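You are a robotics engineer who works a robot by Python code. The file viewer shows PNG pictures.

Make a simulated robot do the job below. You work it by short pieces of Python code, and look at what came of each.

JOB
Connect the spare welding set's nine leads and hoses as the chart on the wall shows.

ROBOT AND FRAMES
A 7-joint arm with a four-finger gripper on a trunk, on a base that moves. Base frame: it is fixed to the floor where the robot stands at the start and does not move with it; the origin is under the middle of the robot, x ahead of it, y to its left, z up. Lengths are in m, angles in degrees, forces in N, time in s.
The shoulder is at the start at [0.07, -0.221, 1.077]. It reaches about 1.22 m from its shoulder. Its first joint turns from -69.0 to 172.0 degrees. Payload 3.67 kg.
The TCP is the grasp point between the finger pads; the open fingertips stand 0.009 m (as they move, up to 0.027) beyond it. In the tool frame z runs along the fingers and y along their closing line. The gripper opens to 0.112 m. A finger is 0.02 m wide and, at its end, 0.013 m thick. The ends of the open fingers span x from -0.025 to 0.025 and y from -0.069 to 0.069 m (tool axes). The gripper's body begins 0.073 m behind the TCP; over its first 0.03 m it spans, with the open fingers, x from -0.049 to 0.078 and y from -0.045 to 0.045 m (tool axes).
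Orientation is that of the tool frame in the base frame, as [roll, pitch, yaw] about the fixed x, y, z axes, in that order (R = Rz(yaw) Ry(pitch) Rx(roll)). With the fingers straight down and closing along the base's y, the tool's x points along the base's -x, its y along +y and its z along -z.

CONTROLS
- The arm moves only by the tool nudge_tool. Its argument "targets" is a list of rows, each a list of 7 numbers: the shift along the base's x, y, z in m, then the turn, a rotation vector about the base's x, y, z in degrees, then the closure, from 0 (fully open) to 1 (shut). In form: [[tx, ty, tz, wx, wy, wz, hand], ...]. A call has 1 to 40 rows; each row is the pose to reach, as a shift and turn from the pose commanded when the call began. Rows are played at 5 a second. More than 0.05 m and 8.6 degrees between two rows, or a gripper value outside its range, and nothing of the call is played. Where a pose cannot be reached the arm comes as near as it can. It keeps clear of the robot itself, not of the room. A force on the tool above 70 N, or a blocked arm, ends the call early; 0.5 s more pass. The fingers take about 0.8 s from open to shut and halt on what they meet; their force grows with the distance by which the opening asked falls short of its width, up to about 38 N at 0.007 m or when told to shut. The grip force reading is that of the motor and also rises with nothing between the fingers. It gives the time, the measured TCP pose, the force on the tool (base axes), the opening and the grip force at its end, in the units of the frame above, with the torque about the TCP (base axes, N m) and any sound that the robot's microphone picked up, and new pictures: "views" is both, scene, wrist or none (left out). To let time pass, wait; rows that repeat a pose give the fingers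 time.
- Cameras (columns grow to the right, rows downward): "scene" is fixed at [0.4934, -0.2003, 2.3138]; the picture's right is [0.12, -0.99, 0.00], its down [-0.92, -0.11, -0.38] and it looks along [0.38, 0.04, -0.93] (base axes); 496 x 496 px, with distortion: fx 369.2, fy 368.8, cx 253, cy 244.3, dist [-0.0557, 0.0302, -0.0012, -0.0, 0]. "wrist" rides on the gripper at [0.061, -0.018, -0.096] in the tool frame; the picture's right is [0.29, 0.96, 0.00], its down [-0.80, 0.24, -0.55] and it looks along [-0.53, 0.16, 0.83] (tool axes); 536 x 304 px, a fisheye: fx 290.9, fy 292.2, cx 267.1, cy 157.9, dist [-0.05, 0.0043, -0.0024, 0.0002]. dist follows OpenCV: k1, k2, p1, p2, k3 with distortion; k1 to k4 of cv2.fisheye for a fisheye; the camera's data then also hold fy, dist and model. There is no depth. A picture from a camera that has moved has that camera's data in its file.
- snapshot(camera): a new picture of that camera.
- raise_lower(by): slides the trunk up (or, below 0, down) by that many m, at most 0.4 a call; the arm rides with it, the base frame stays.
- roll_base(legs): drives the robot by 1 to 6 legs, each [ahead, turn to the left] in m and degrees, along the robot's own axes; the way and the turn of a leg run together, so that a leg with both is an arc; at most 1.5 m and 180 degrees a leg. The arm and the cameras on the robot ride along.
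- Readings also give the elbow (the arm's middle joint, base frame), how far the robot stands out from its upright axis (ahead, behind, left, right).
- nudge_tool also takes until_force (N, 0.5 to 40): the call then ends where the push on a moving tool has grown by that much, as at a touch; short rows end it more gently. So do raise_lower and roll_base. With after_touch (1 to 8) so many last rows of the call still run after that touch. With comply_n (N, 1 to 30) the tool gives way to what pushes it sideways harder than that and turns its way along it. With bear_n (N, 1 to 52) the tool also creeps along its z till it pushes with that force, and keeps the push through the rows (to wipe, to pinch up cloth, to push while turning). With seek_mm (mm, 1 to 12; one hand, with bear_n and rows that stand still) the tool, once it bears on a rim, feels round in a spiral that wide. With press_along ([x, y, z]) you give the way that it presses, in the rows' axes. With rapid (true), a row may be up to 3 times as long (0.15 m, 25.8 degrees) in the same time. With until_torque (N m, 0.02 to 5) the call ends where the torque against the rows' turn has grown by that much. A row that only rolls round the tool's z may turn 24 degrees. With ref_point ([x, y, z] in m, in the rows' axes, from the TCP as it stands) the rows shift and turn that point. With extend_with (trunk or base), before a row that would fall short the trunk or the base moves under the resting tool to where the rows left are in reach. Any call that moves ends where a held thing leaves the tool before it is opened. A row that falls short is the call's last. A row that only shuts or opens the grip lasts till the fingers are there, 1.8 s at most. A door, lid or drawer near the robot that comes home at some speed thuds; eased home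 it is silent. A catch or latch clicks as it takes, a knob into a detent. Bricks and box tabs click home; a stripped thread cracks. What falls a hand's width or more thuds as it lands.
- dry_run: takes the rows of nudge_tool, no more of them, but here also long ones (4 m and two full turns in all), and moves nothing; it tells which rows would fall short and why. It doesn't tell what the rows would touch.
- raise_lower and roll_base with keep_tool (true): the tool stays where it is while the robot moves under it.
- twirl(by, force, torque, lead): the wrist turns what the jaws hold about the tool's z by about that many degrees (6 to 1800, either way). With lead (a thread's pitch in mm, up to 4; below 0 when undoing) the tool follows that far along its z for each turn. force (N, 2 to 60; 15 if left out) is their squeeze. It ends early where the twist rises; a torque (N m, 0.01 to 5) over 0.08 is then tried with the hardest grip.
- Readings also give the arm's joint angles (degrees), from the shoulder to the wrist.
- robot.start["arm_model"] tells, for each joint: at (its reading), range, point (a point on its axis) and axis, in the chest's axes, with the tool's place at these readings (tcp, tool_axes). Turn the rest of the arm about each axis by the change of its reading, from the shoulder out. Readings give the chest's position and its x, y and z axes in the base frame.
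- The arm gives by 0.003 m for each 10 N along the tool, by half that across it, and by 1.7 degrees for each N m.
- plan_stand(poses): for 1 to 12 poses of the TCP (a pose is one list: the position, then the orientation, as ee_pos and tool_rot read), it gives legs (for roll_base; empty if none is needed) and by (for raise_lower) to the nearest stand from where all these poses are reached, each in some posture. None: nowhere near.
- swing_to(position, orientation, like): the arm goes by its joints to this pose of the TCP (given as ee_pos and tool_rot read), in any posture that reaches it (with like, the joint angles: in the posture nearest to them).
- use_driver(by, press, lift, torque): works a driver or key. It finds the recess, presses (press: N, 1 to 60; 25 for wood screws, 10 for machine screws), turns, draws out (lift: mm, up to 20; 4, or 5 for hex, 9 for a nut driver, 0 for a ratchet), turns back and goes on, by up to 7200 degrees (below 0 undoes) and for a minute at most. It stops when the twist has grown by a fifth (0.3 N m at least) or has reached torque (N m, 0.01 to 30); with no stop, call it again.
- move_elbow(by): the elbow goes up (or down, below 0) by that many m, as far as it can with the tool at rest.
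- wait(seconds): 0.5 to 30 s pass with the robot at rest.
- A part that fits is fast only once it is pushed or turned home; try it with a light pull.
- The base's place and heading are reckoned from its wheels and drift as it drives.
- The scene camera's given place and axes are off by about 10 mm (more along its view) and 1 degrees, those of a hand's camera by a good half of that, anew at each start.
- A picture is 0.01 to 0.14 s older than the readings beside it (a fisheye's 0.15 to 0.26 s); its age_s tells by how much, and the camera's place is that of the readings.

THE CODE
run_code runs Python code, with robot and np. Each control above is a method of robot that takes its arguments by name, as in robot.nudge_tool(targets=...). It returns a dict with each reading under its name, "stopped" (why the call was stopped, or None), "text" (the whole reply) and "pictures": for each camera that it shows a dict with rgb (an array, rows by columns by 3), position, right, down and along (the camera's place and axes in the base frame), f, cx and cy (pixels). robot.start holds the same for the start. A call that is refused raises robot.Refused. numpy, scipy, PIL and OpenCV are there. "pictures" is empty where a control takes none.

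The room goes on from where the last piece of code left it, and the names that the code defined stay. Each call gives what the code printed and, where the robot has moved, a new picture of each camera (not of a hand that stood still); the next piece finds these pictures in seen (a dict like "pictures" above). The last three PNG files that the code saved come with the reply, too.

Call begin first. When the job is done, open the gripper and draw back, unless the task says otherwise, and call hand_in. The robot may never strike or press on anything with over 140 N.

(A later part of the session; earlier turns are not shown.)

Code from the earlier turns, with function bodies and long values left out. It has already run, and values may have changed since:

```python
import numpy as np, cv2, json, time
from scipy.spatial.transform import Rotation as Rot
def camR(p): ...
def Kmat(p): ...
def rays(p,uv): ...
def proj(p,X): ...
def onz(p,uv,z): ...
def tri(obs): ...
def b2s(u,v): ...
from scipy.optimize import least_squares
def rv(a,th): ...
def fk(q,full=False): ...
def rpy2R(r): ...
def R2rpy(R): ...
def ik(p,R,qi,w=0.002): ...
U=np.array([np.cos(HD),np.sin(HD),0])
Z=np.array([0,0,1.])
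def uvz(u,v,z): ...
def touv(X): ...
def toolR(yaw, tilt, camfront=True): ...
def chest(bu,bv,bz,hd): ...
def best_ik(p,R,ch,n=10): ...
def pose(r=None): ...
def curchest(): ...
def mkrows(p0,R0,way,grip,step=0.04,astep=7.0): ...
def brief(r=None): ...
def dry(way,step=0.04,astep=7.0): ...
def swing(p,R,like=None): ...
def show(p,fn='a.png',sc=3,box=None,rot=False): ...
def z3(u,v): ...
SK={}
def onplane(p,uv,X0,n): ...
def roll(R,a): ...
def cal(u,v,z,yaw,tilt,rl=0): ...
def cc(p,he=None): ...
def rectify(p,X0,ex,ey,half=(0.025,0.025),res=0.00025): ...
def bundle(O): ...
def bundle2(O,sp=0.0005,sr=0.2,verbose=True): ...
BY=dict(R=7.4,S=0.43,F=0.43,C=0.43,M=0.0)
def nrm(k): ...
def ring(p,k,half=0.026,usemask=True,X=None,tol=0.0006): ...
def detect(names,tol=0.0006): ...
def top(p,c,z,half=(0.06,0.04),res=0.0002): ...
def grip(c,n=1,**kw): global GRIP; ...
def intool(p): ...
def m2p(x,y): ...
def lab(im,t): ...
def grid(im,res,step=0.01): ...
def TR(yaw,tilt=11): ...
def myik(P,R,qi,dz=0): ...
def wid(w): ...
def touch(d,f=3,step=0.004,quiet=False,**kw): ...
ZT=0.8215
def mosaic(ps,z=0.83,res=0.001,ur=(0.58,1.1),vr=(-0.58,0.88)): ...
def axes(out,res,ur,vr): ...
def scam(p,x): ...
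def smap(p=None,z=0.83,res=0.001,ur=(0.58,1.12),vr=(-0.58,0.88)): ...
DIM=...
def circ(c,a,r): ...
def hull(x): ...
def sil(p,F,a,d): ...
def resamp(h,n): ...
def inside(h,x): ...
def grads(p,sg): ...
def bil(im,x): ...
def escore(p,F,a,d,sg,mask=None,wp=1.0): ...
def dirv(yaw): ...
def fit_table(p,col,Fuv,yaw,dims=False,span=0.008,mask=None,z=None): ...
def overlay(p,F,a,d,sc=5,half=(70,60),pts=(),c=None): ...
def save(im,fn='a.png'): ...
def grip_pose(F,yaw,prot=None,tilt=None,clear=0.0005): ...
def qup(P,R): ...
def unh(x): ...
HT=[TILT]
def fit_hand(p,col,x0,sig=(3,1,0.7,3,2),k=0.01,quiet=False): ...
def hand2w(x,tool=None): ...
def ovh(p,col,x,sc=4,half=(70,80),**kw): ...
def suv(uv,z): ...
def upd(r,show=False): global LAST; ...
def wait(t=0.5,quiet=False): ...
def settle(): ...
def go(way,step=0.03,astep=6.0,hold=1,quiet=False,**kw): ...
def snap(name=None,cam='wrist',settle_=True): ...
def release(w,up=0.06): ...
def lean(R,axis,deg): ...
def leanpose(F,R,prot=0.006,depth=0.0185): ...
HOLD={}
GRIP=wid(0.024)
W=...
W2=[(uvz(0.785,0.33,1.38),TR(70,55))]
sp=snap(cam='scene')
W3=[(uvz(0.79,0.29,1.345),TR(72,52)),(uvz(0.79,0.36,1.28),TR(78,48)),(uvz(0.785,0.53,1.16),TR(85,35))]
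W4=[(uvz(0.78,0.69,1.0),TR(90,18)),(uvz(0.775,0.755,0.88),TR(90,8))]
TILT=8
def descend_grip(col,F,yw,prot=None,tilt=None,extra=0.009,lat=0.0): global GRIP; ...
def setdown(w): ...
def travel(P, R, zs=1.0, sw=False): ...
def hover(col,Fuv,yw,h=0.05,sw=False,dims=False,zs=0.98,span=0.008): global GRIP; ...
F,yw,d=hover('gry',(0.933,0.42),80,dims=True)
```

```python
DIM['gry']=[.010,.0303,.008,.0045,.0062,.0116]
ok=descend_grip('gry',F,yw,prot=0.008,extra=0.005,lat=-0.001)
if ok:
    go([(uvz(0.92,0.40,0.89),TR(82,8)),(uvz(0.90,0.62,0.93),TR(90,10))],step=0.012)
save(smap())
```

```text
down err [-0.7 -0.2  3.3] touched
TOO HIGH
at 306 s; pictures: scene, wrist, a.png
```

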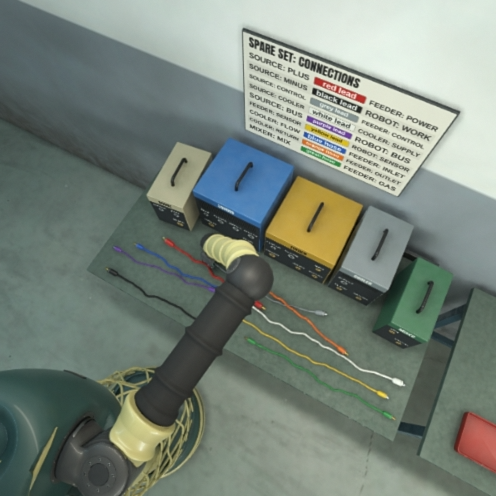

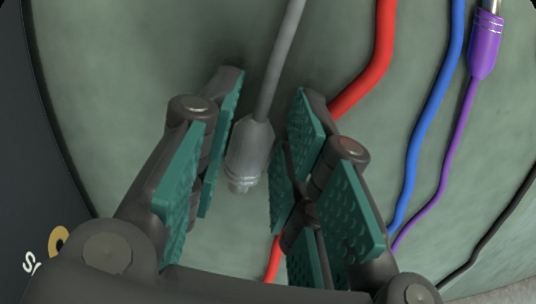

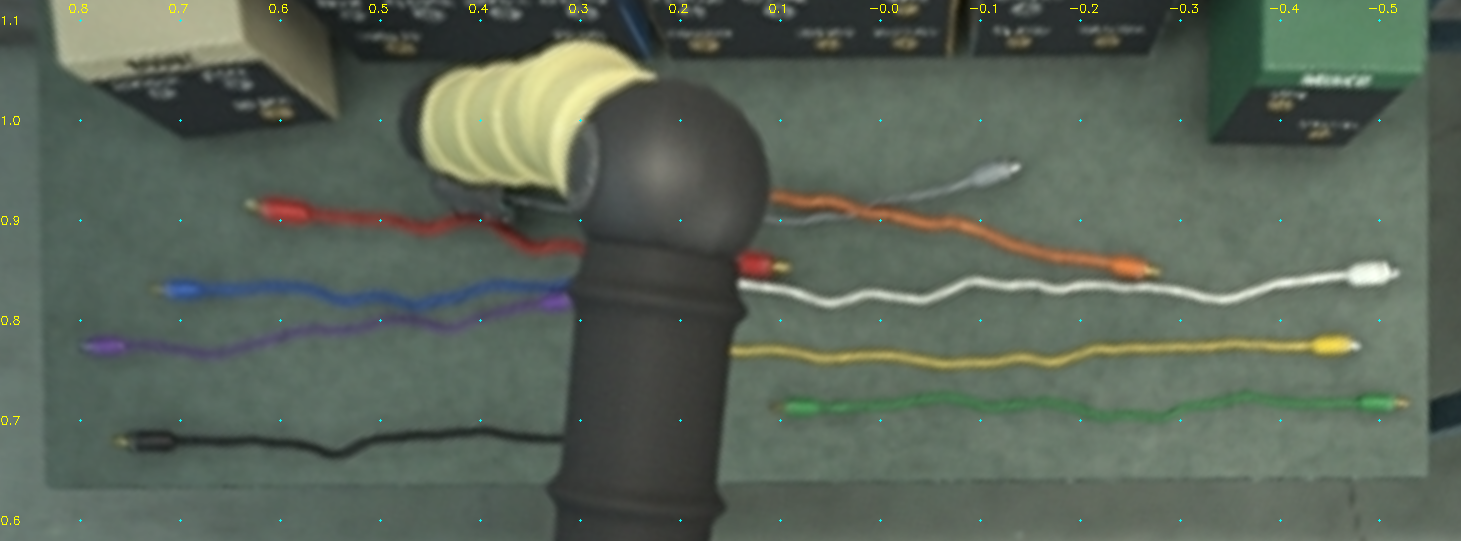

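```python
def close(col):
    D=2*DIM[col][0];grip(wid(D+0.002),1);grip(wid(D-0.003),2);grip(1.0,2);wait()
go((pose()[0]+U*0.005+Z*0.001,None),step=0.003)
touch(-Z*0.007,3,0.001);close('gry')
go([(uvz(0.925,0.40,0.89),TR(82,8)),(uvz(0.90,0.62,0.93),TR(90,10))],step=0.012)
save(smap())
```

```text
t 306.9 uvz [0.9309 0.3855 0.8545] F [0.7 0.2 0. ] T [ 0.03 -0.01 -0.02] w 0.0248 0.1 q [104.0, 20.8, 28.6, 92.7, -66.4, -27.3, -17.4] stop None 
t 308.6 uvz [0.9295 0.3856 0.8512] F [ 0.2 -0.6  0.3] T [-0.05 -0.02 -0.03] w 0.0248 0.1 q [103.6, 20.6, 28.5, 92.4, -66.5, -27.1, -17.4] stop stopped in row 6: the force on the tool changed by as much as was asked; the commanded pose now lies on the row's line, as far along as the tool got 
t 311.5 uvz [0.9298 0.3854 0.8511] F [-0.5  0.1  0.2] T [-0.01  0.03 -0.04] w 0.0208 35.4 q [103.6, 20.7, 28.5, 92.3, -66.4, -27.2, -17.5] stop None 
t 317.2 uvz [0.9018 0.6212 0.9288] F [-0.1 -0.1 -0.1] T [ 0.01  0.   -0.02] w 0.0208 36.5 q [104.2, 6.2, 40.5, 86.3, -61.3, -35.9, -19.4] stop None
at 317 s; pictures: scene, wrist, a.png
```

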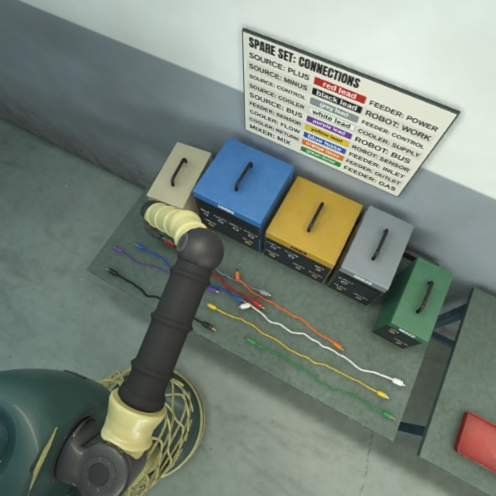

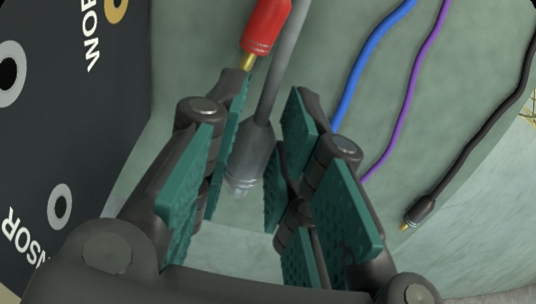

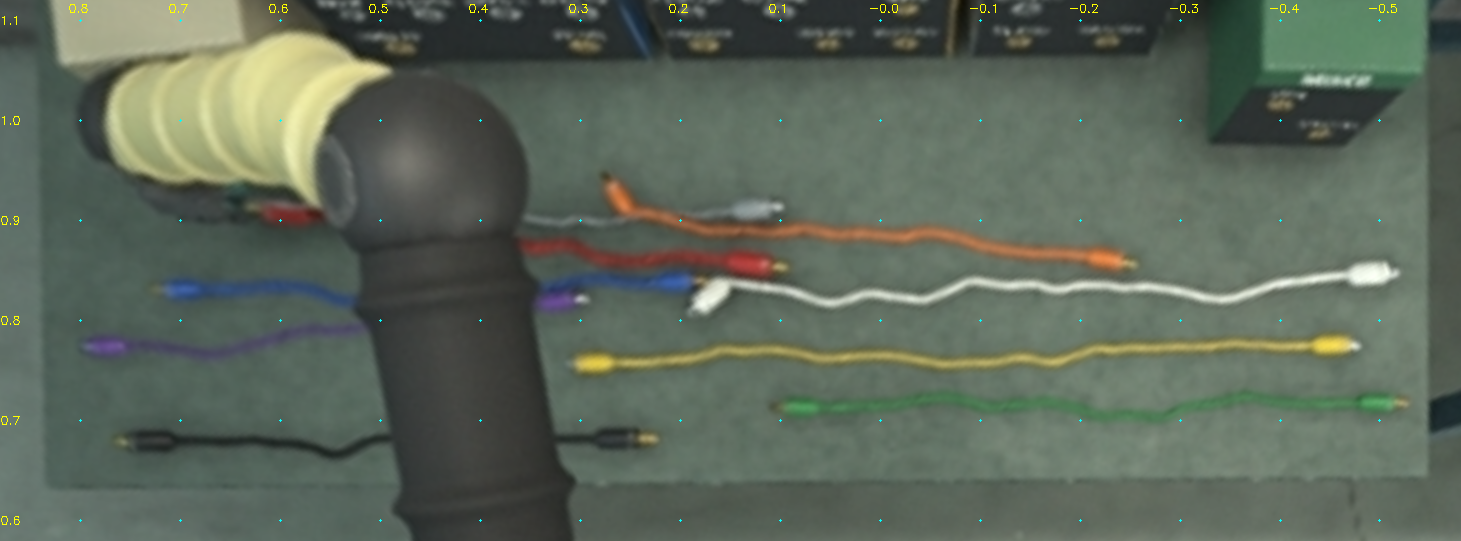

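```python
W=[(uvz(0.90,0.60,1.12),TR(88,25)),(uvz(0.95,0.48,1.30),TR(80,40)),(uvz(0.96,0.38,1.45),TR(70,55))]
dry(W)
go(W,step=0.018,astep=4);wait(1)
sp=snap(cam='scene');show(sp,'a.png',4,(80,130,400,400))
```

```text
every row is in reach
t 325.3 uvz [0.959  0.3782 1.4504] F [-0.2  0.2 -0.4] T [0.01 0.02 0.02] w 0.0208 36.1 q [131.2, 54.9, 59.7, 105.4, -46.6, -37.3, -25.7] stop None 
t 326.3 uvz [0.9591 0.3782 1.4504] F [-0.  -0.8 -1.5] T [-0.01  0.01 -0.01] w 0.0208 36.1 q [131.2, 54.9, 59.7, 105.4, -46.6, -37.3, -25.7] stop None
at 326 s; pictures: scene, wrist, a.png
```

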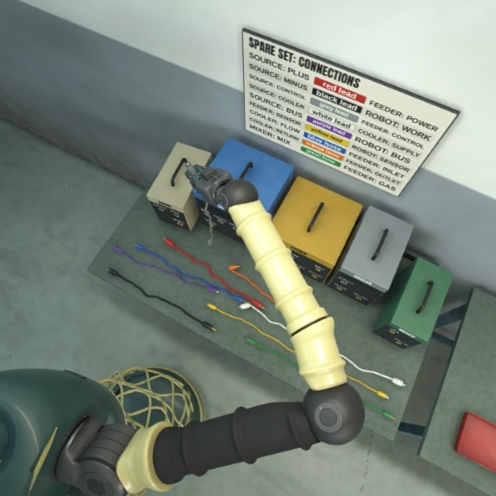

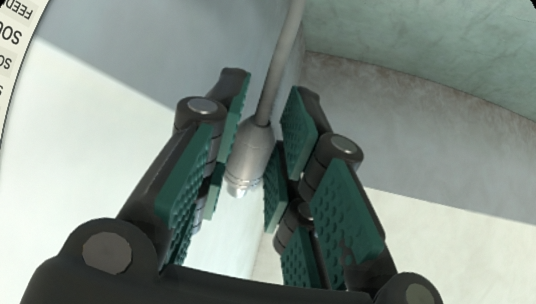

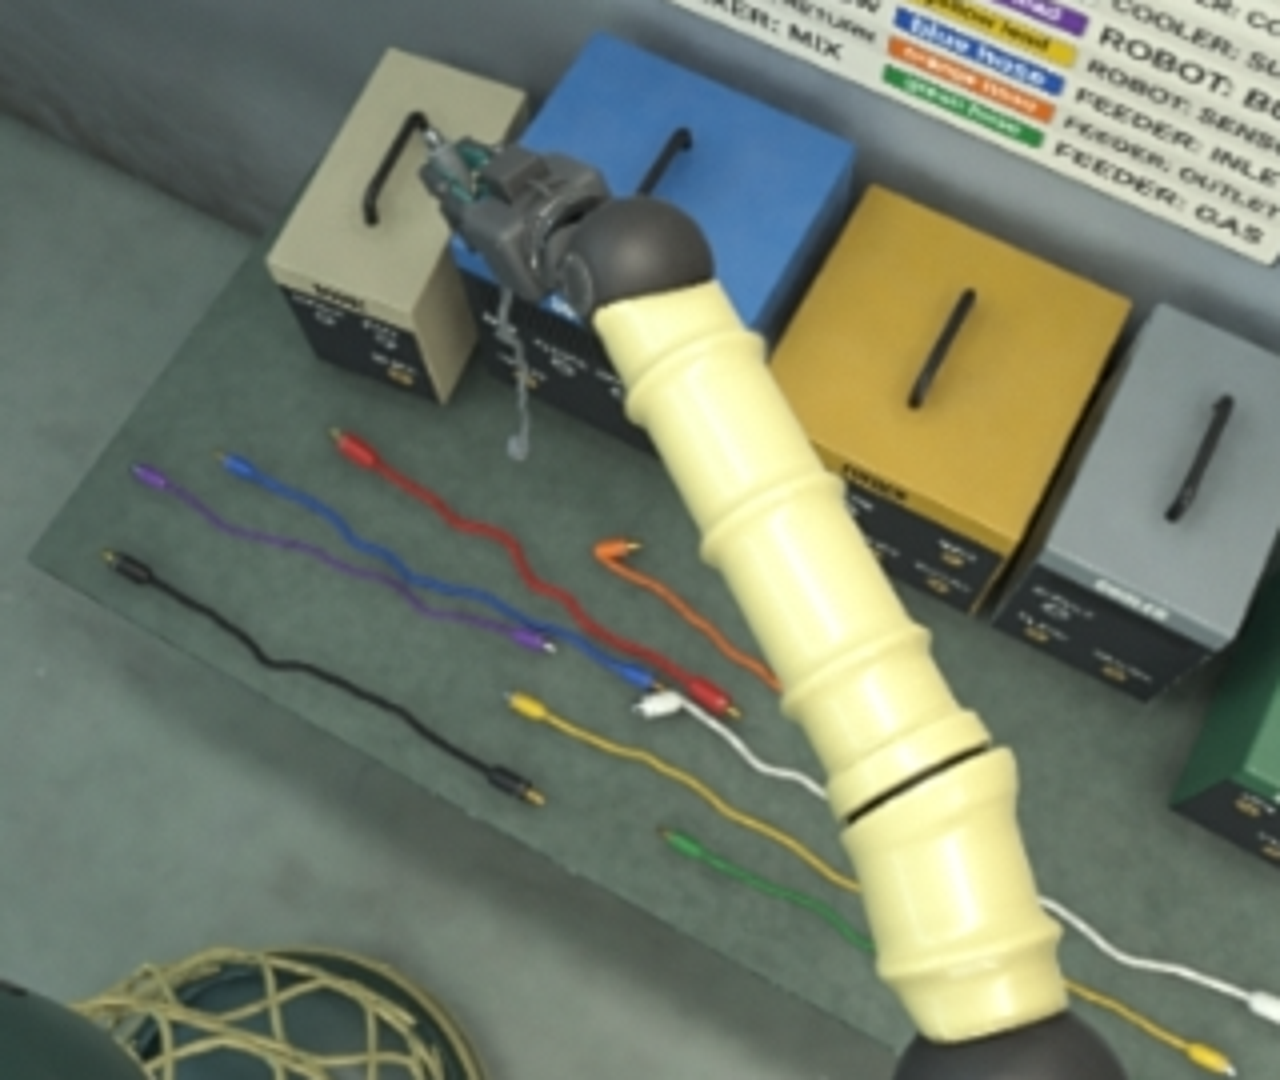

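```python
print(suv((209,241.5),0.89))
W2=[(uvz(0.73,0.11,1.45),TR(70,50))]
W3=[(uvz(0.725,0.12,1.40),TR(72,48)),(uvz(0.725,0.20,1.33),TR(78,42)),(uvz(0.725,0.39,1.19),TR(85,30))]
W4=[(uvz(0.725,0.58,1.0),TR(90,16)),(uvz(0.727,0.665,0.88),TR(90,8))]
dry(W2+W3+W4)
go(W2,step=0.015);wait(1.5)
go(W3,step=0.012,astep=3)
go(W4,step=0.012,astep=3)
save(smap())
```

```text
[0.9779 0.4256 0.89  ]
every row is in reach
t 335.3 uvz [0.7303 0.1103 1.4501] F [ 1.1 -0.4 -0.5] T [0.06 0.01 0.01] w 0.0208 36.2 q [154.5, 96.5, 59.3, 126.0, -55.2, -73.6, -21.1] stop None 
t 336.8 uvz [0.7304 0.1102 1.45  ] F [-0.4 -0.5 -0.3] T [-0.01 -0.03  0.  ] w 0.0208 36.1 q [154.5, 96.5, 59.3, 126.0, -55.2, -73.6, -21.1] stop None 
t 344.9 uvz [0.7244 0.3899 1.1888] F [ 0.4 -0.3 -1. ] T [ 0.01 -0.04  0.  ] w 0.0208 36.4 q [128.8, 53.3, 46.1, 134.2, -77.7, -37.0, -6.1] stop None 
t 353.0 uvz [0.7276 0.666  0.8808] F [-0.2  1.2 -0.5] T [ 0.01 -0.02 -0.02] w 0.0208 36.0 q [99.9, 2.1, 45.9, 100.4, -88.9, -37.9, 15.1] stop None
at 353 s; pictures: scene, wrist, a.png
```

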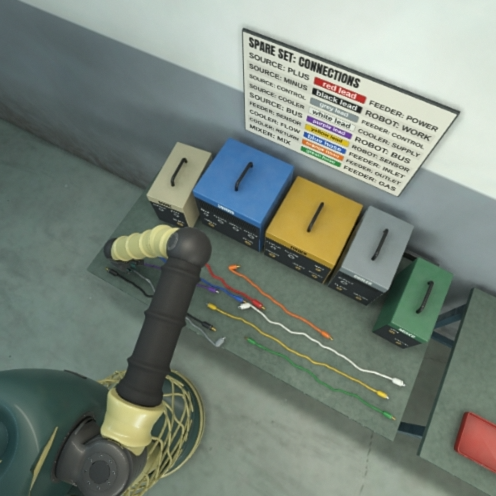

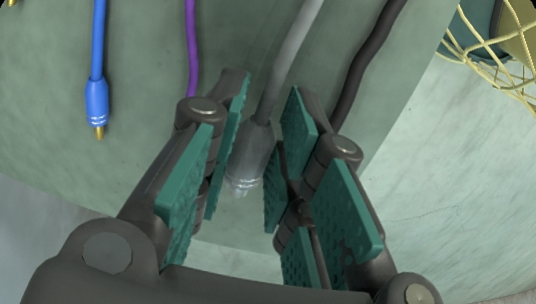

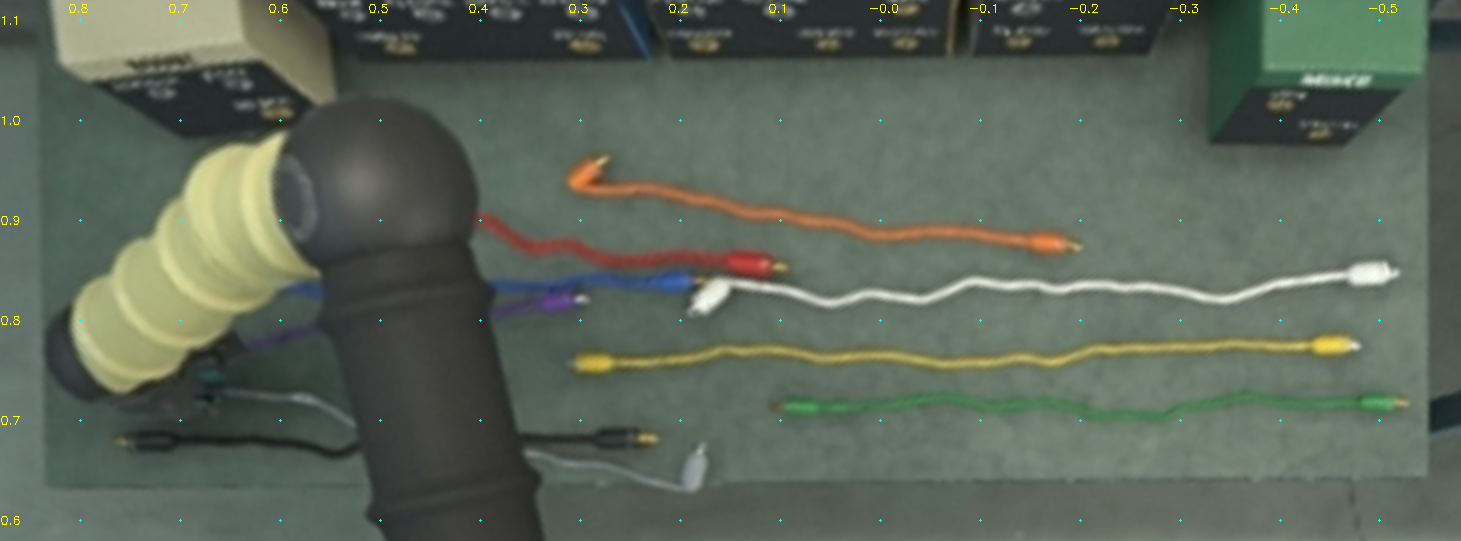

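```python
W=[(uvz(0.73,0.58,1.03),TR(88,16)),(uvz(0.73,0.42,1.22),TR(84,30)),(uvz(0.72,0.25,1.34),TR(78,42)),(uvz(0.72,0.15,1.375),TR(75,45))]
go(W,step=0.02,astep=3)
go((uvz(0.745,0.13,1.375),TR(75,45)),step=0.006);wait(2)
sp=snap(cam='scene');show(sp,'a.png',5,(120,220,320,400))
```

```text
t 361.9 uvz [0.7195 0.1492 1.3767] F [-0.5 -0.4 -2.1] T [-0.03 -0.04  0.02] w 0.0208 36.5 q [148.8, 95.0, 56.4, 130.9, -58.3, -70.5, -24.0] stop None 
t 364.1 uvz [0.7453 0.1303 1.3731] F [ 0.1  1.  -0.4] T [0.   0.   0.01] w 0.0208 35.9 q [148.1, 94.4, 55.5, 127.1, -57.8, -71.0, -27.9] stop None 
t 366.2 uvz [0.7453 0.1303 1.3731] F [-0.4  0.  -0.8] T [ 0.01 -0.02  0.02] w 0.0208 36.5 q [148.1, 94.4, 55.5, 127.1, -57.8, -71.0, -27.9] stop None
at 366 s; pictures: scene, wrist, a.png
```

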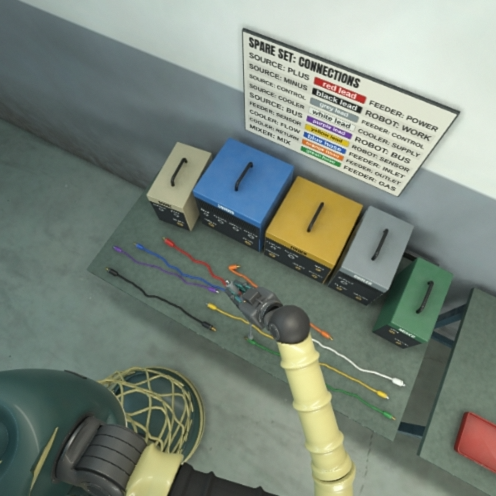

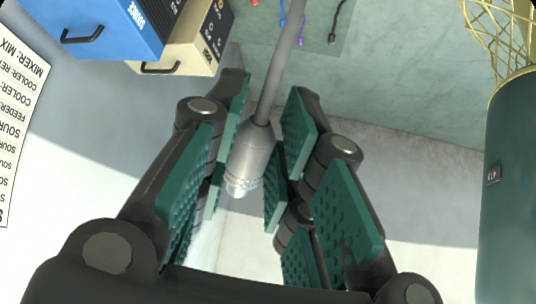

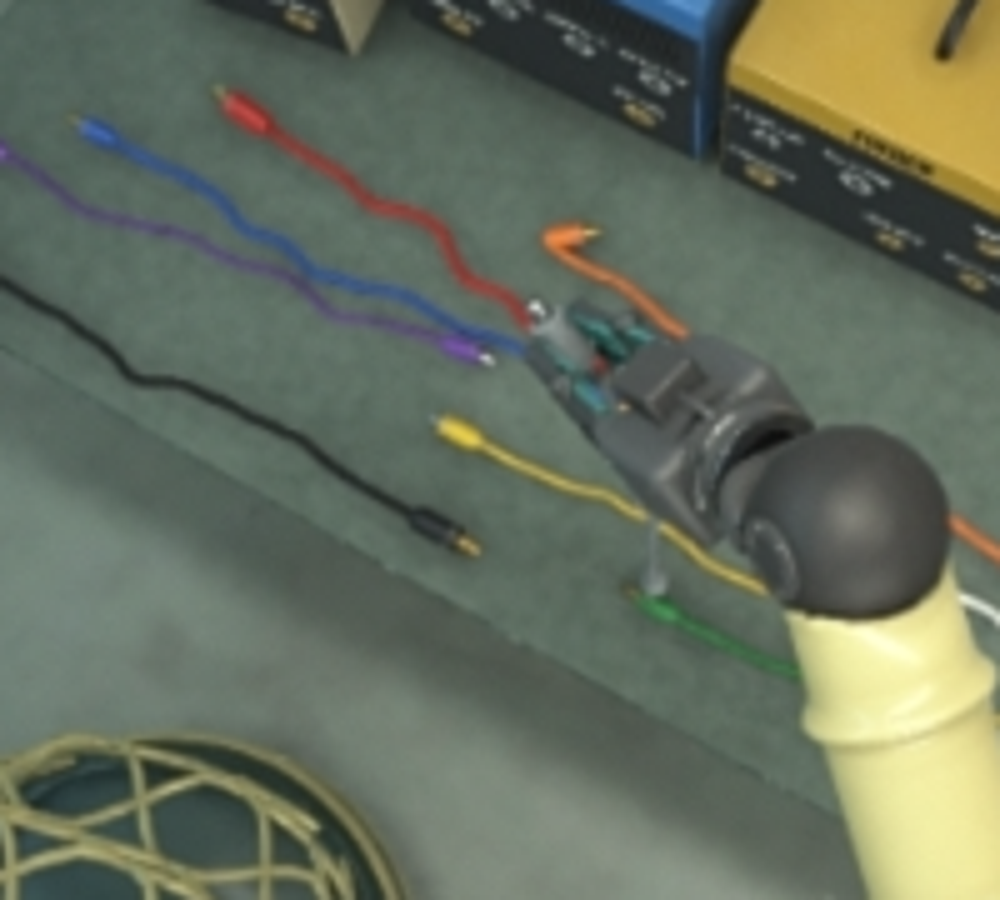

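```python
print(suv((250.5,335.5),0.85))
W3=[(uvz(0.745,0.17,1.362),TR(78,44)),(uvz(0.745,0.24,1.335),TR(82,42))]
go(W3,step=0.006,astep=2)
sa=snap(cam='scene')
go([(uvz(0.745,0.36,1.27),TR(86,36)),(uvz(0.74,0.48,1.17),TR(90,28))],step=0.01,astep=2)
sb=snap(cam='scene')
show(np.hstack([sa['rgb'][220:400,120:320],sb['rgb'][220:400,120:320]]),'a.png',4)
```

```text
[0.7274 0.0889 0.85  ]
t 372.6 uvz [0.7447 0.2391 1.3364] F [-0.6 -0.8 -0.5] T [-0.01 -0.    0.  ] w 0.0208 36.6 q [143.1, 80.9, 50.6, 130.6, -57.1, -56.7, -28.4] stop None 
t 380.2 uvz [0.7403 0.4828 1.1694] F [0.9 0.2 0.3] T [ 0.01  0.03 -0.01] w 0.0208 36.1 q [125.0, 38.2, 48.1, 127.1, -73.6, -32.5, -6.7] stop None
at 380 s; pictures: scene, wrist, a.png
```

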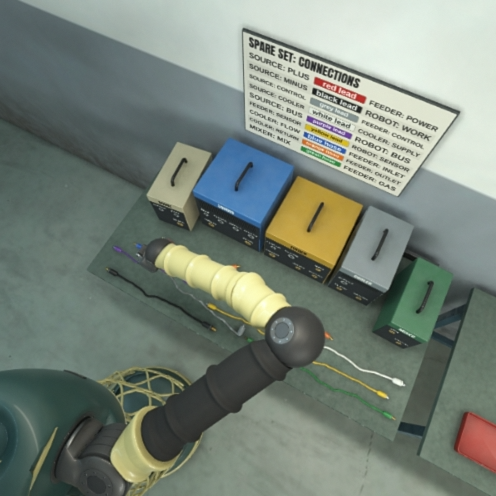

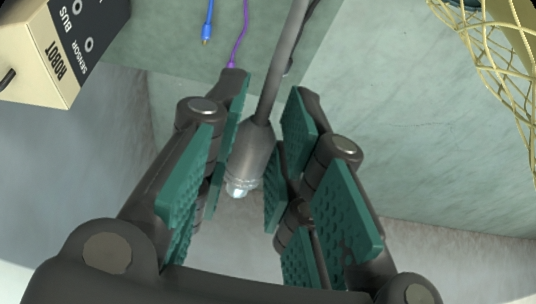

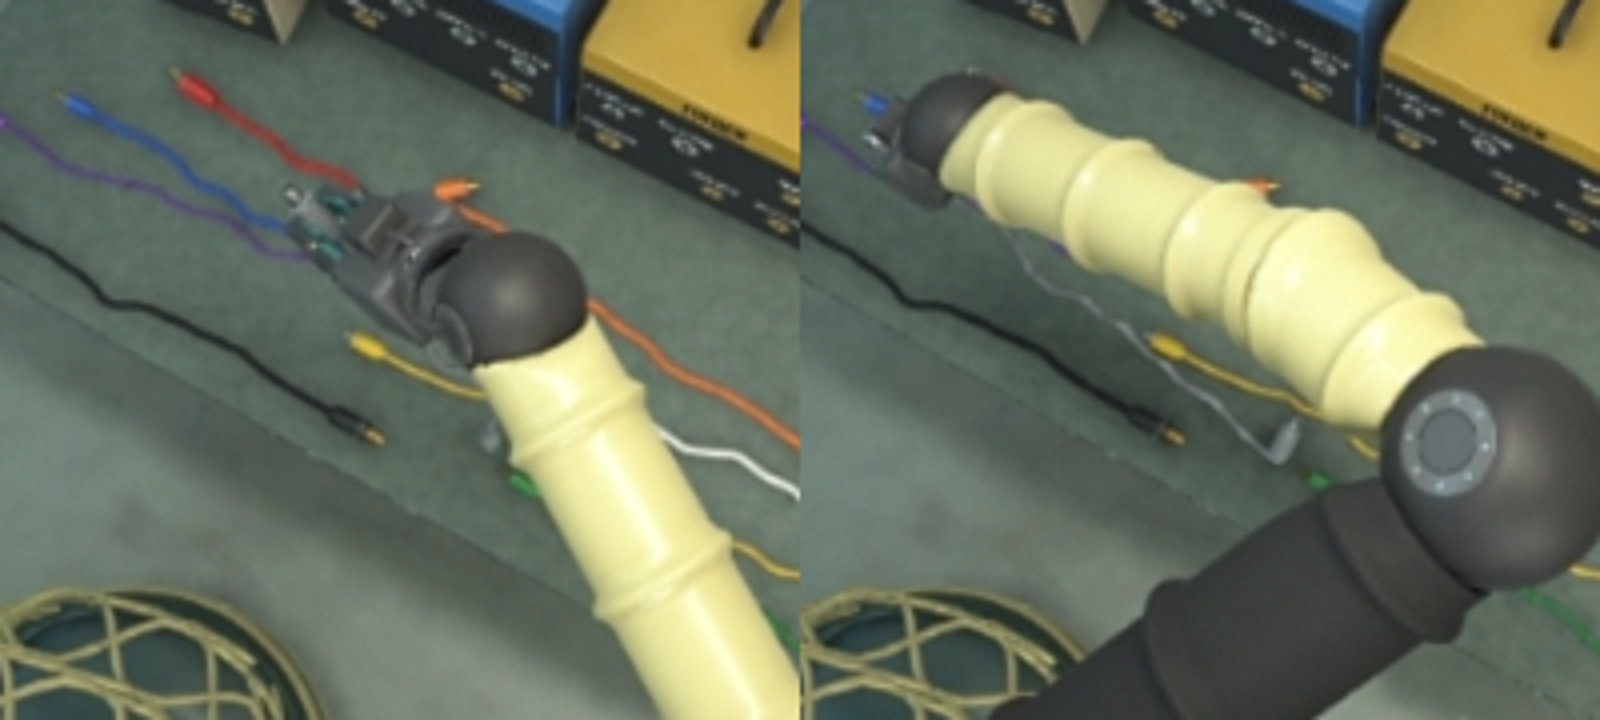

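```python
go([(uvz(0.735,0.60,1.04),TR(90,18)),(uvz(0.73,0.67,0.93),TR(90,10)),(uvz(0.728,0.695,0.875),TR(90,8))],step=0.011,astep=2)
setdown(0.03)
go((uvz(0.72,0.62,1.1),TR(60,8)))
P,R=grip_pose(uvz(0.875,-0.184,0.83),-95)
travel(uvz(0.8,-0.15,1.15),R,sw=True)
save(smap())
```

```text
t 388.0 uvz [0.7272 0.6935 0.8752] F [ 0.5 -0.2 -0.4] T [ 0.02 -0.01  0.02] w 0.0208 36.1 q [101.5, -3.5, 42.6, 97.0, -83.6, -33.9, 14.0] stop None 
t 391.7 uvz [0.729  0.6931 0.8495] F [ 0.2 -0.6  0. ] T [-0.01 -0.04  0.01] w 0.0208 36.5 q [99.5, -4.3, 41.5, 95.3, -84.8, -32.9, 14.3] stop stopped in row 7: the force on the tool changed by as much as was asked; the commanded pose now lies on the row's line, as far along as the tool got 
t 395.8 uvz [0.7277 0.6935 0.9286] F [ 0.4  0.5 -0.5] T [ 0.02 -0.02  0.  ] w 0.0296 0.1 q [106.1, -1.8, 45.1, 100.3, -79.9, -35.9, 12.2] stop None 
t 398.5 uvz [0.7205 0.6197 1.1019] F [0.6 0.8 1.1] T [ 0.04 -0.01  0.03] w 0.0296 0.2 q [124.8, 6.1, 46.9, 115.2, -73.4, -38.6, 41.4] stop None 
t 405.1 uvz [ 0.8004 -0.1496  1.1505] F [-0.1  0.4 -0.6] T [-0.02 -0.01 -0.01] w 0.0296 0.1 q [137.2, 8.4, -45.3, 112.1, 33.6, -31.6, 36.8] stop None 
t 406.6 uvz [ 0.8006 -0.1499  1.1502] F [ 0.5 -0.  -0.6] T [ 0.03 -0.01 -0.04] w 0.0296 0.1 q [137.2, 8.4, -45.3, 112.0, 33.6, -31.6, 36.8] stop None
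at 407 s; pictures: scene, wrist, a.png
```

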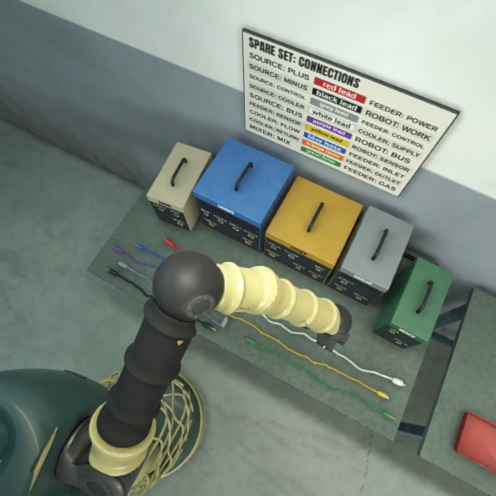

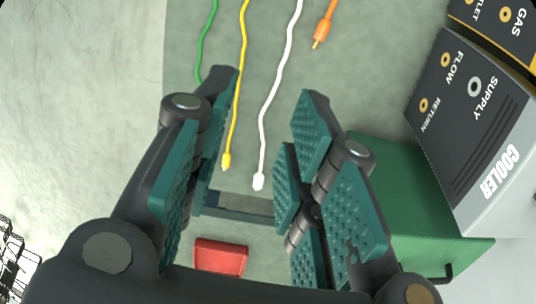

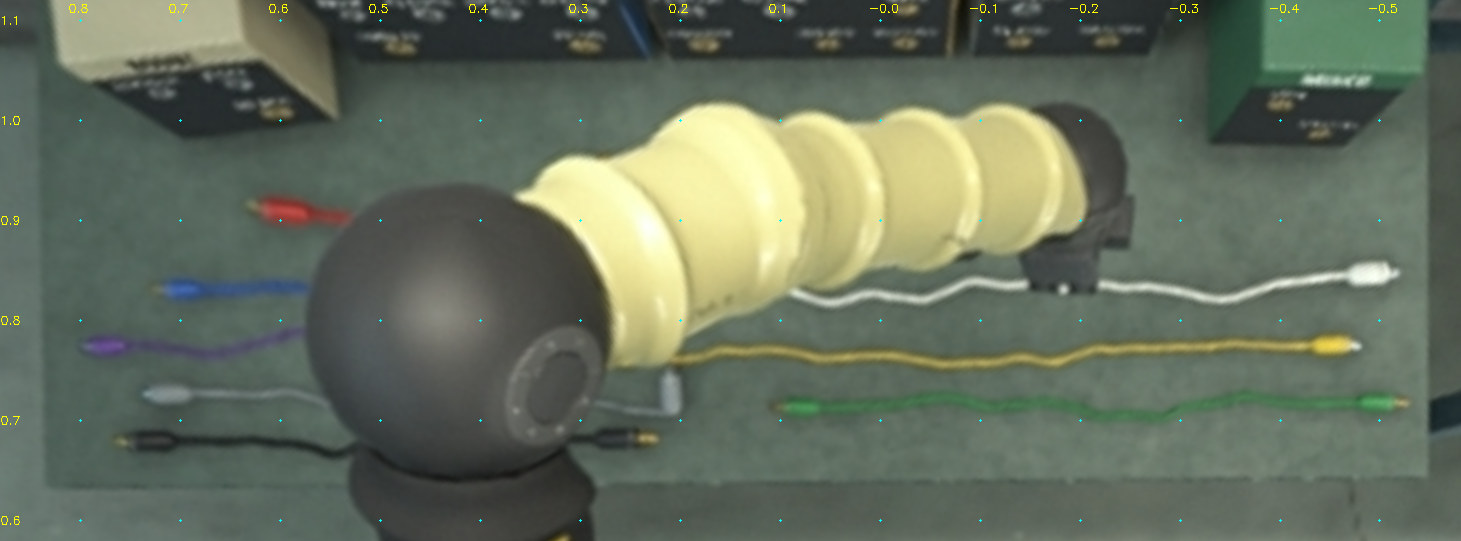

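```python
F,yw,d=hover('org',(0.875,-0.184),-95,dims=True)
```

```text
t 413.1 uvz [ 0.8803 -0.144   0.9015] F [-0.3 -0.1  0. ] T [ 0.04 -0.01 -0.06] w 0.0442 0.2 q [112.9, 18.4, -30.3, 94.5, 38.7, -21.1, 40.7] stop None 
fit org F [ 0.8754 -0.1849  0.8305] yaw -96.6 score 5.27 [ 8.3 26.2  8.   5.   3.  15.6]
at 413 s; pictures: scene, wrist, a.png
```

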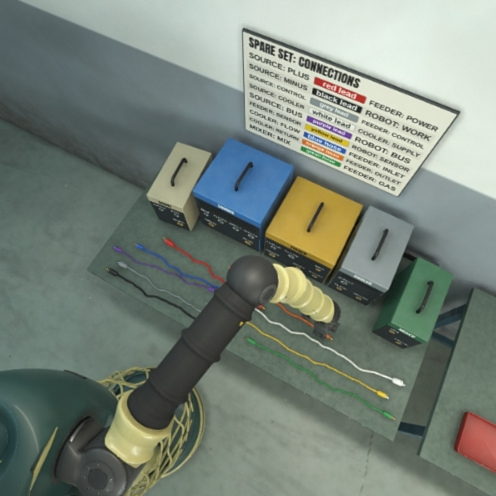

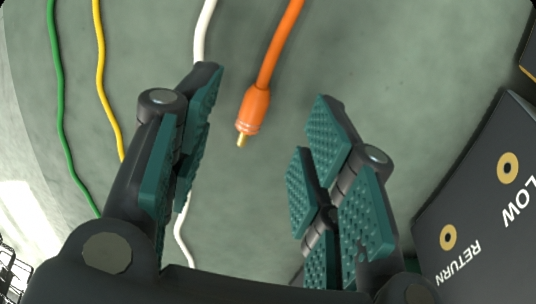

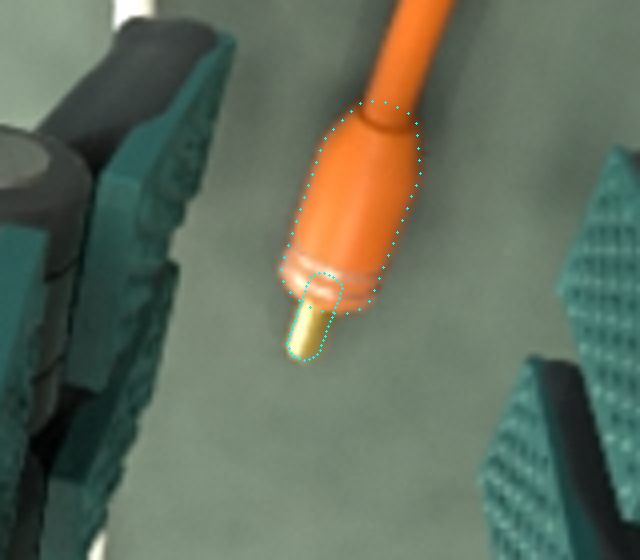

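```python
DIM['org']=[.0083,.0262,.008,.005,.003,.0156]
ok=descend_grip('org',F,yw)
def ins_pose(k,gap,x=None):
    # TCP pose that puts the plug's axis on the socket's, its pin tip 'gap' before the panel
    x=HOLD['x'] if x is None else x
    Fh,ah=unh(x);n,l=nrm(k);R=TR(BY[k[0]]-x[4],HT[0]-x[3])
    return SK[k]-n*(gap+DIM[HOLD['col']][5])-R@Fh,R
if ok:
    P,R=ins_pose('C_RETURN',0.03);print(touv(P))
    go([(pose()[0]+Z*0.04+U*0.01,None),(uvz(0.95,-0.21,0.9),TR(-50,8))],step=0.012,astep=4)
    save(smap(),'b.png')
    go((P,R),step=0.01,astep=4)
    p=snap();save(ovh(p,'org',HOLD['x'],pts=[circ(SK['C_RETURN'],nrm('C')[0],0.0115)]))
    save(smap(),'c.png')
```

```text
down err [-0.6 -0.7  0.9] touched
fit org F [ 0.875  -0.1866  0.8298] yaw -96.6 score 4.87 
t 421.9 uvz [ 0.8798 -0.1454  0.8501] F [-0.2 -0.1  1.1] T [-0.   -0.02  0.  ] w 0.0163 37.1 q [107.6, 19.3, -28.5, 90.9, 41.2, -21.0, 41.2] stop None 
hand [ 26.09  -0.36 -20.3    0.    -0.71] score 4.23
x0 [ 25.8   0.  -20.3   0.    0. ] tilt 7.9
[ 0.9732 -0.2198  0.8968]
t 426.0 uvz [ 0.9502 -0.2107  0.8996] F [ 0.6 -0.3 -0.8] T [ 0.03 -0.01 -0.01] w 0.0163 36.6 q [113.5, 30.3, -23.9, 81.7, 19.7, -22.6, 7.1] stop None 
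t 429.6 uvz [ 0.973  -0.2205  0.8974] F [-0.1 -0.3 -0.4] T [ 0.02  0.01 -0.11] w 0.0172 37.5 q [115.4, 42.5, -11.9, 76.1, -2.6, -26.3, -31.9] stop None
at 430 s; pictures: scene, wrist, b.png, a.png, c.png
```

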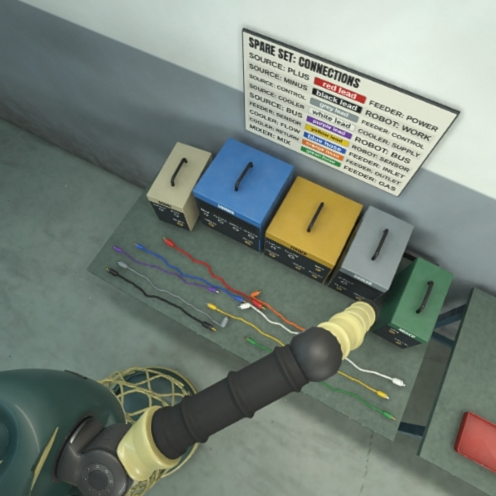

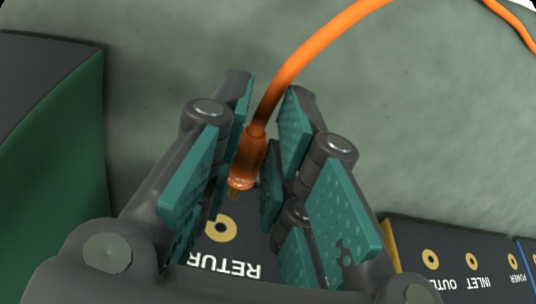

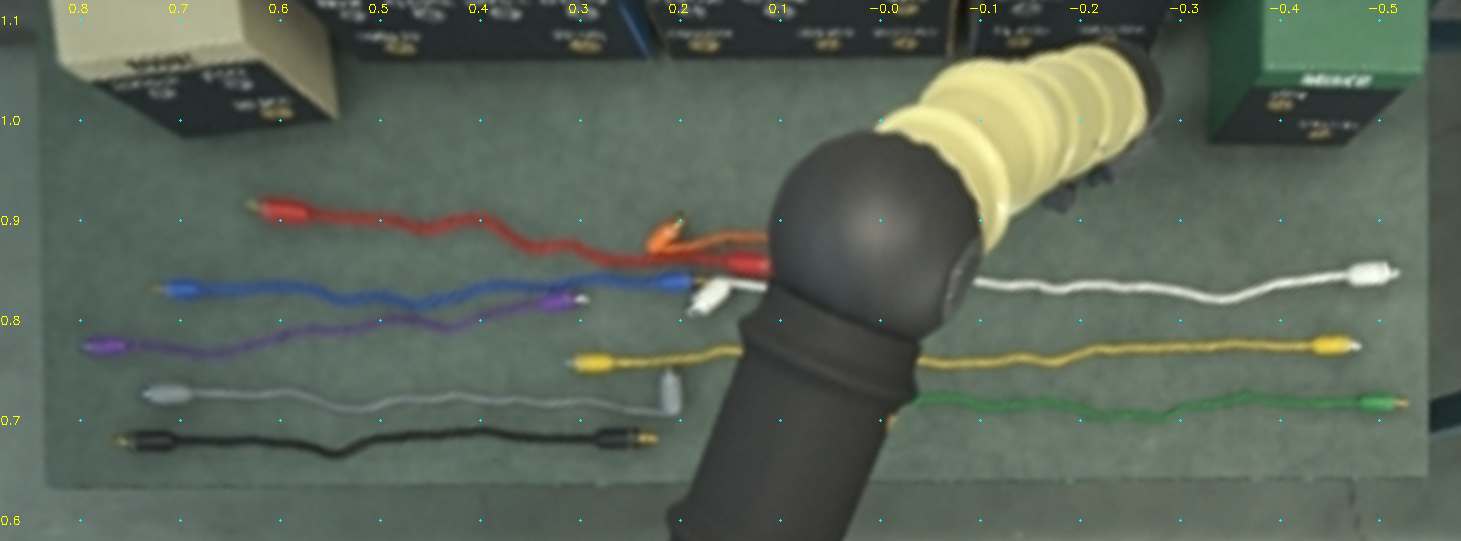

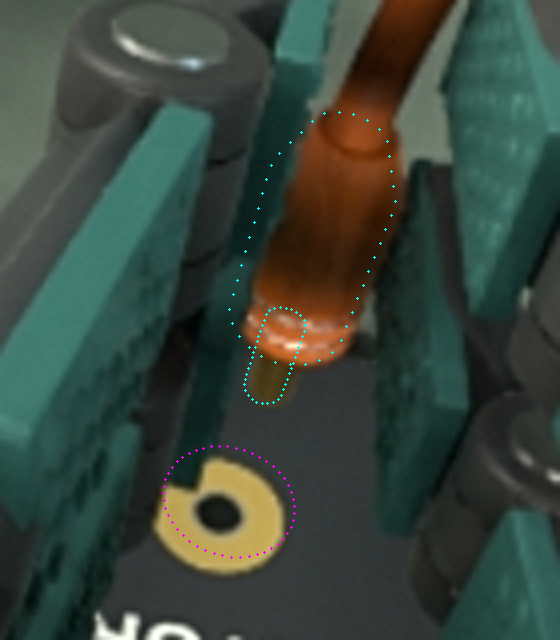

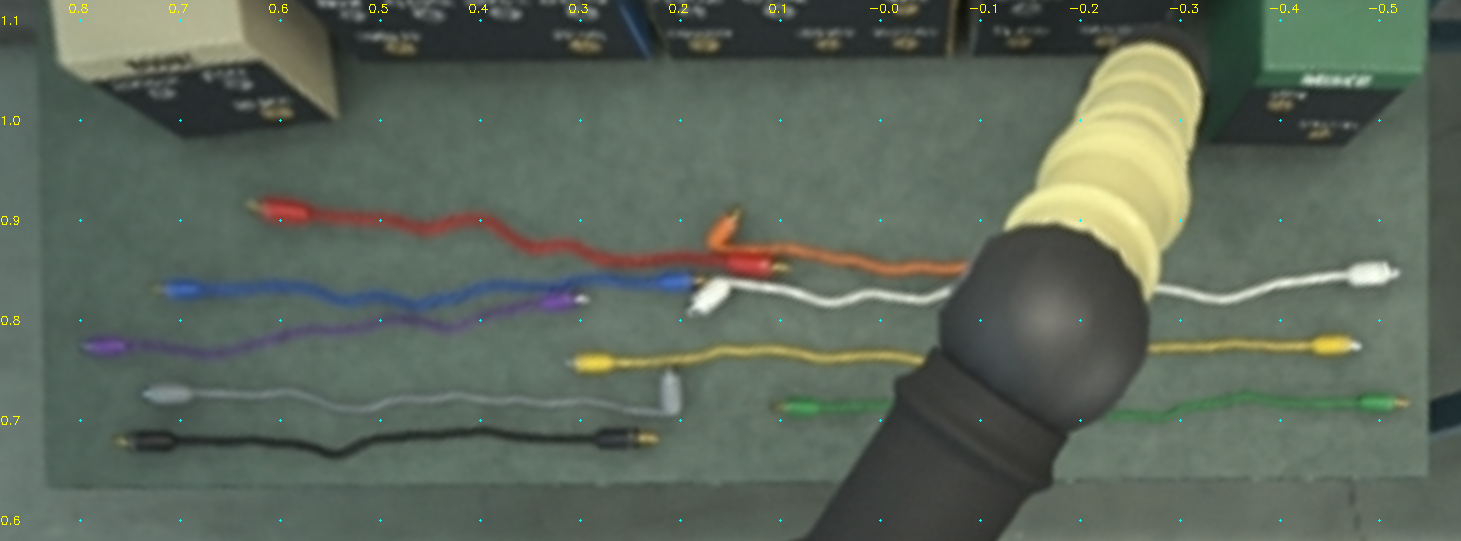

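```python
RR={k:0.0115 for k in SK}
RR.update({k:0.014 for k in('R_WORK','S_MINUS','S_PLUS','F_POWER')});RR.update({k:0.0135 for k in('S_REMOTE','S_CONTROL','S_COOLER','F_CONTROL','C_SUPPLY')});RR.update({k:0.011 for k in('R_BUS','R_SENSOR','S_BUS','F_SENSOR','F_GAS','M_MIX','M_ARGON')})
BRASS={'R_WORK','S_MINUS','S_PLUS','F_POWER','F_INLET','F_OUTLET','C_FLOW','C_RETURN','F_GAS','M_MIX','M_ARGON'}
def ring2(q,k,search=0.008,minfrac=0.4):
    res=0.00025;n_,l=nrm(k);r0=RR[k];half=r0+search+0.006
    im,uv=rectify(q,SK[k],-l,-Z,(half,half),res);im=im.astype(float);n=im.shape[0]//2
    valid=(uv[...,0]>1)&(uv[...,0]<534)&(uv[...,1]>1)&(uv[...,1]<302)
    r_,g_,b_=im[...,0],im[...,1],im[...,2];mx=im.max(2)+1
    if k in BRASS: col=(r_>b_*1.3)&(g_>r_*0.72)&(g_<r_*0.98)&(b_>r_*0.25)
    else: col=(mx-im.min(2))/mx<0.16
    g=(r_+g_)/2
    if (col&valid).sum()<500: return None
    hi=np.percentile(g[col&valid],97);m=(col&valid&(g>0.72*hi)).astype(np.float32)
    N=int(r0/res)+12;yy,xx=np.mgrid[-N:N+1,-N:N+1];rr=np.hypot(xx,yy)*res
    ker=((rr<r0)&(rr>r0-0.004)).astype(np.float32)-((rr>r0+0.0005)&(rr<r0+0.003))*1.0
    c=cv2.filter2D(m,-1,ker.astype(np.float32));S=int(search/res);sub=c[n-S:n+S+1,n-S:n+S+1];j,i=np.unravel_index(sub.argmax(),sub.shape)
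    if sub.max()<0.25*(ker>0).sum(): return None
    ctr=np.array([n-S+i,n-S+j],float);th=np.linspace(0,2*np.pi,90,endpoint=False);D=np.c_[np.cos(th),np.sin(th)];t=np.arange(-10,10.1,0.5)+r0/res
    for it in range(2):
        P=(ctr+D[:,None]*t[None,:,None]).reshape(-1,2);pr=bil(np.dstack([g,m,valid*1.0,(mx-im.min(2))/mx,(g_-r_)/mx]),P).reshape(90,len(t),5)
        a=pr[:,:4,0].mean(1);b=pr[:,-4:,0].mean(1)
        ok=(pr[:,:4,1].mean(1)>0.6)&(pr[:,:,2].min(1)>0.99)&(b<0.6*a)&(pr[:,-4:,3].mean(1)<0.33)&(pr[:,-4:,4].mean(1)<0.25)
        if ok.sum()<minfrac*90: return None
        e=t[0]+0.5*(np.clip((pr[...,0]-b[:,None])/(a-b+1e-6)[:,None],0,1).sum(1)-0.5)
        E=(ctr+D*e[:,None])[ok]
        r=least_squares(lambda x:np.r_[np.hypot(*(E-x[:2]).T)-x[2],(x[2]-r0/res)*1.5],np.r_[ctr,r0/res],loss='cauchy',f_scale=1.0);ctr=r.x[:2]
    inl=(np.abs(r.fun[:-1])<2).sum()/90
    if inl<minfrac: return None
    Xc=SK[k]-l*(ctr[0]-n)*res-Z*(ctr[1]-n)*res
    return proj(q,Xc)[0],inl,r.x[2]*res
def wcorr(q,x):
    q2=dict(q);q2['position']=q['position']+x[:3];R=Rot.from_rotvec(x[3:]).as_matrix()@camR(q);q2['right'],q2['down'],q2['along']=R.T;return q2
USED=set()
def localize(p,x0=None,verbose=True,sr=0.2):
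    q=cc(p);x=np.zeros(6) if x0 is None else x0.copy()
    for it in range(2):
        q2=wcorr(q,x);O=[]
        for k,X in SK.items():
            d=X-q2['position'];L=np.linalg.norm(d)
            if k in USED or k=='M_ARGON' or L>0.4 or d@nrm(k)[0]/L<0.25 or d@q2['along']/L<0.5: continue
            o=ring2(q2,k,0.008 if it==0 else 0.004)
            if o: O.append((k,)+o)
        if not O: print('no rings');return x,O
        X=np.array([SK[o[0]] for o in O]);uv=np.array([o[1] for o in O]);w=np.array([1/(0.2+0.6*(1-o[2])) for o in O])
        r=least_squares(lambda x:np.r_[((proj(wcorr(q,x),X)-uv)*w[:,None]).ravel(),x[:3]/0.002,x[3:]/np.radians(sr)],x,x_scale=0.001,loss='soft_l1',f_scale=2);x=r.x
    if verbose: print('loc',(touv(x[:3])*1000).round(1),np.degrees(touv(x[3:])).round(2),[(o[0],round(o[2],2),round(o[3]*1000,1),e.round(1).tolist()) for o,e in zip(O,proj(wcorr(q,x),X)-uv)])
    return x,O
pA=p
x,O=localize(p)
xh=fit_hand(p,'org',HOLD['x'],sig=(1.5,1,0.02,0.05,4))
show(np.clip(p['rgb'].astype(float)*1.8,0,255).astype(np.uint8),'b.png',8,(200,110,300,250))
save(ovh(p,'org',xh,6,(50,70)))
```

```text
loc [-1.1  1.3 -2.3] [-0.    0.08  0.05] [('F_INLET', np.float64(0.81), np.float64(11.6), [0.0, -0.0]), ('F_OUTLET', np.float64(1.0), np.float64(11.6), [-0.0, -0.0]), ('C_RETURN', np.float64(0.71), np.float64(11.6), [0.1, -0.0])]
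hand [ 25.56   1.04 -20.3    0.    -0.28] score 3.78
at 430 s; pictures: b.png, a.png
```

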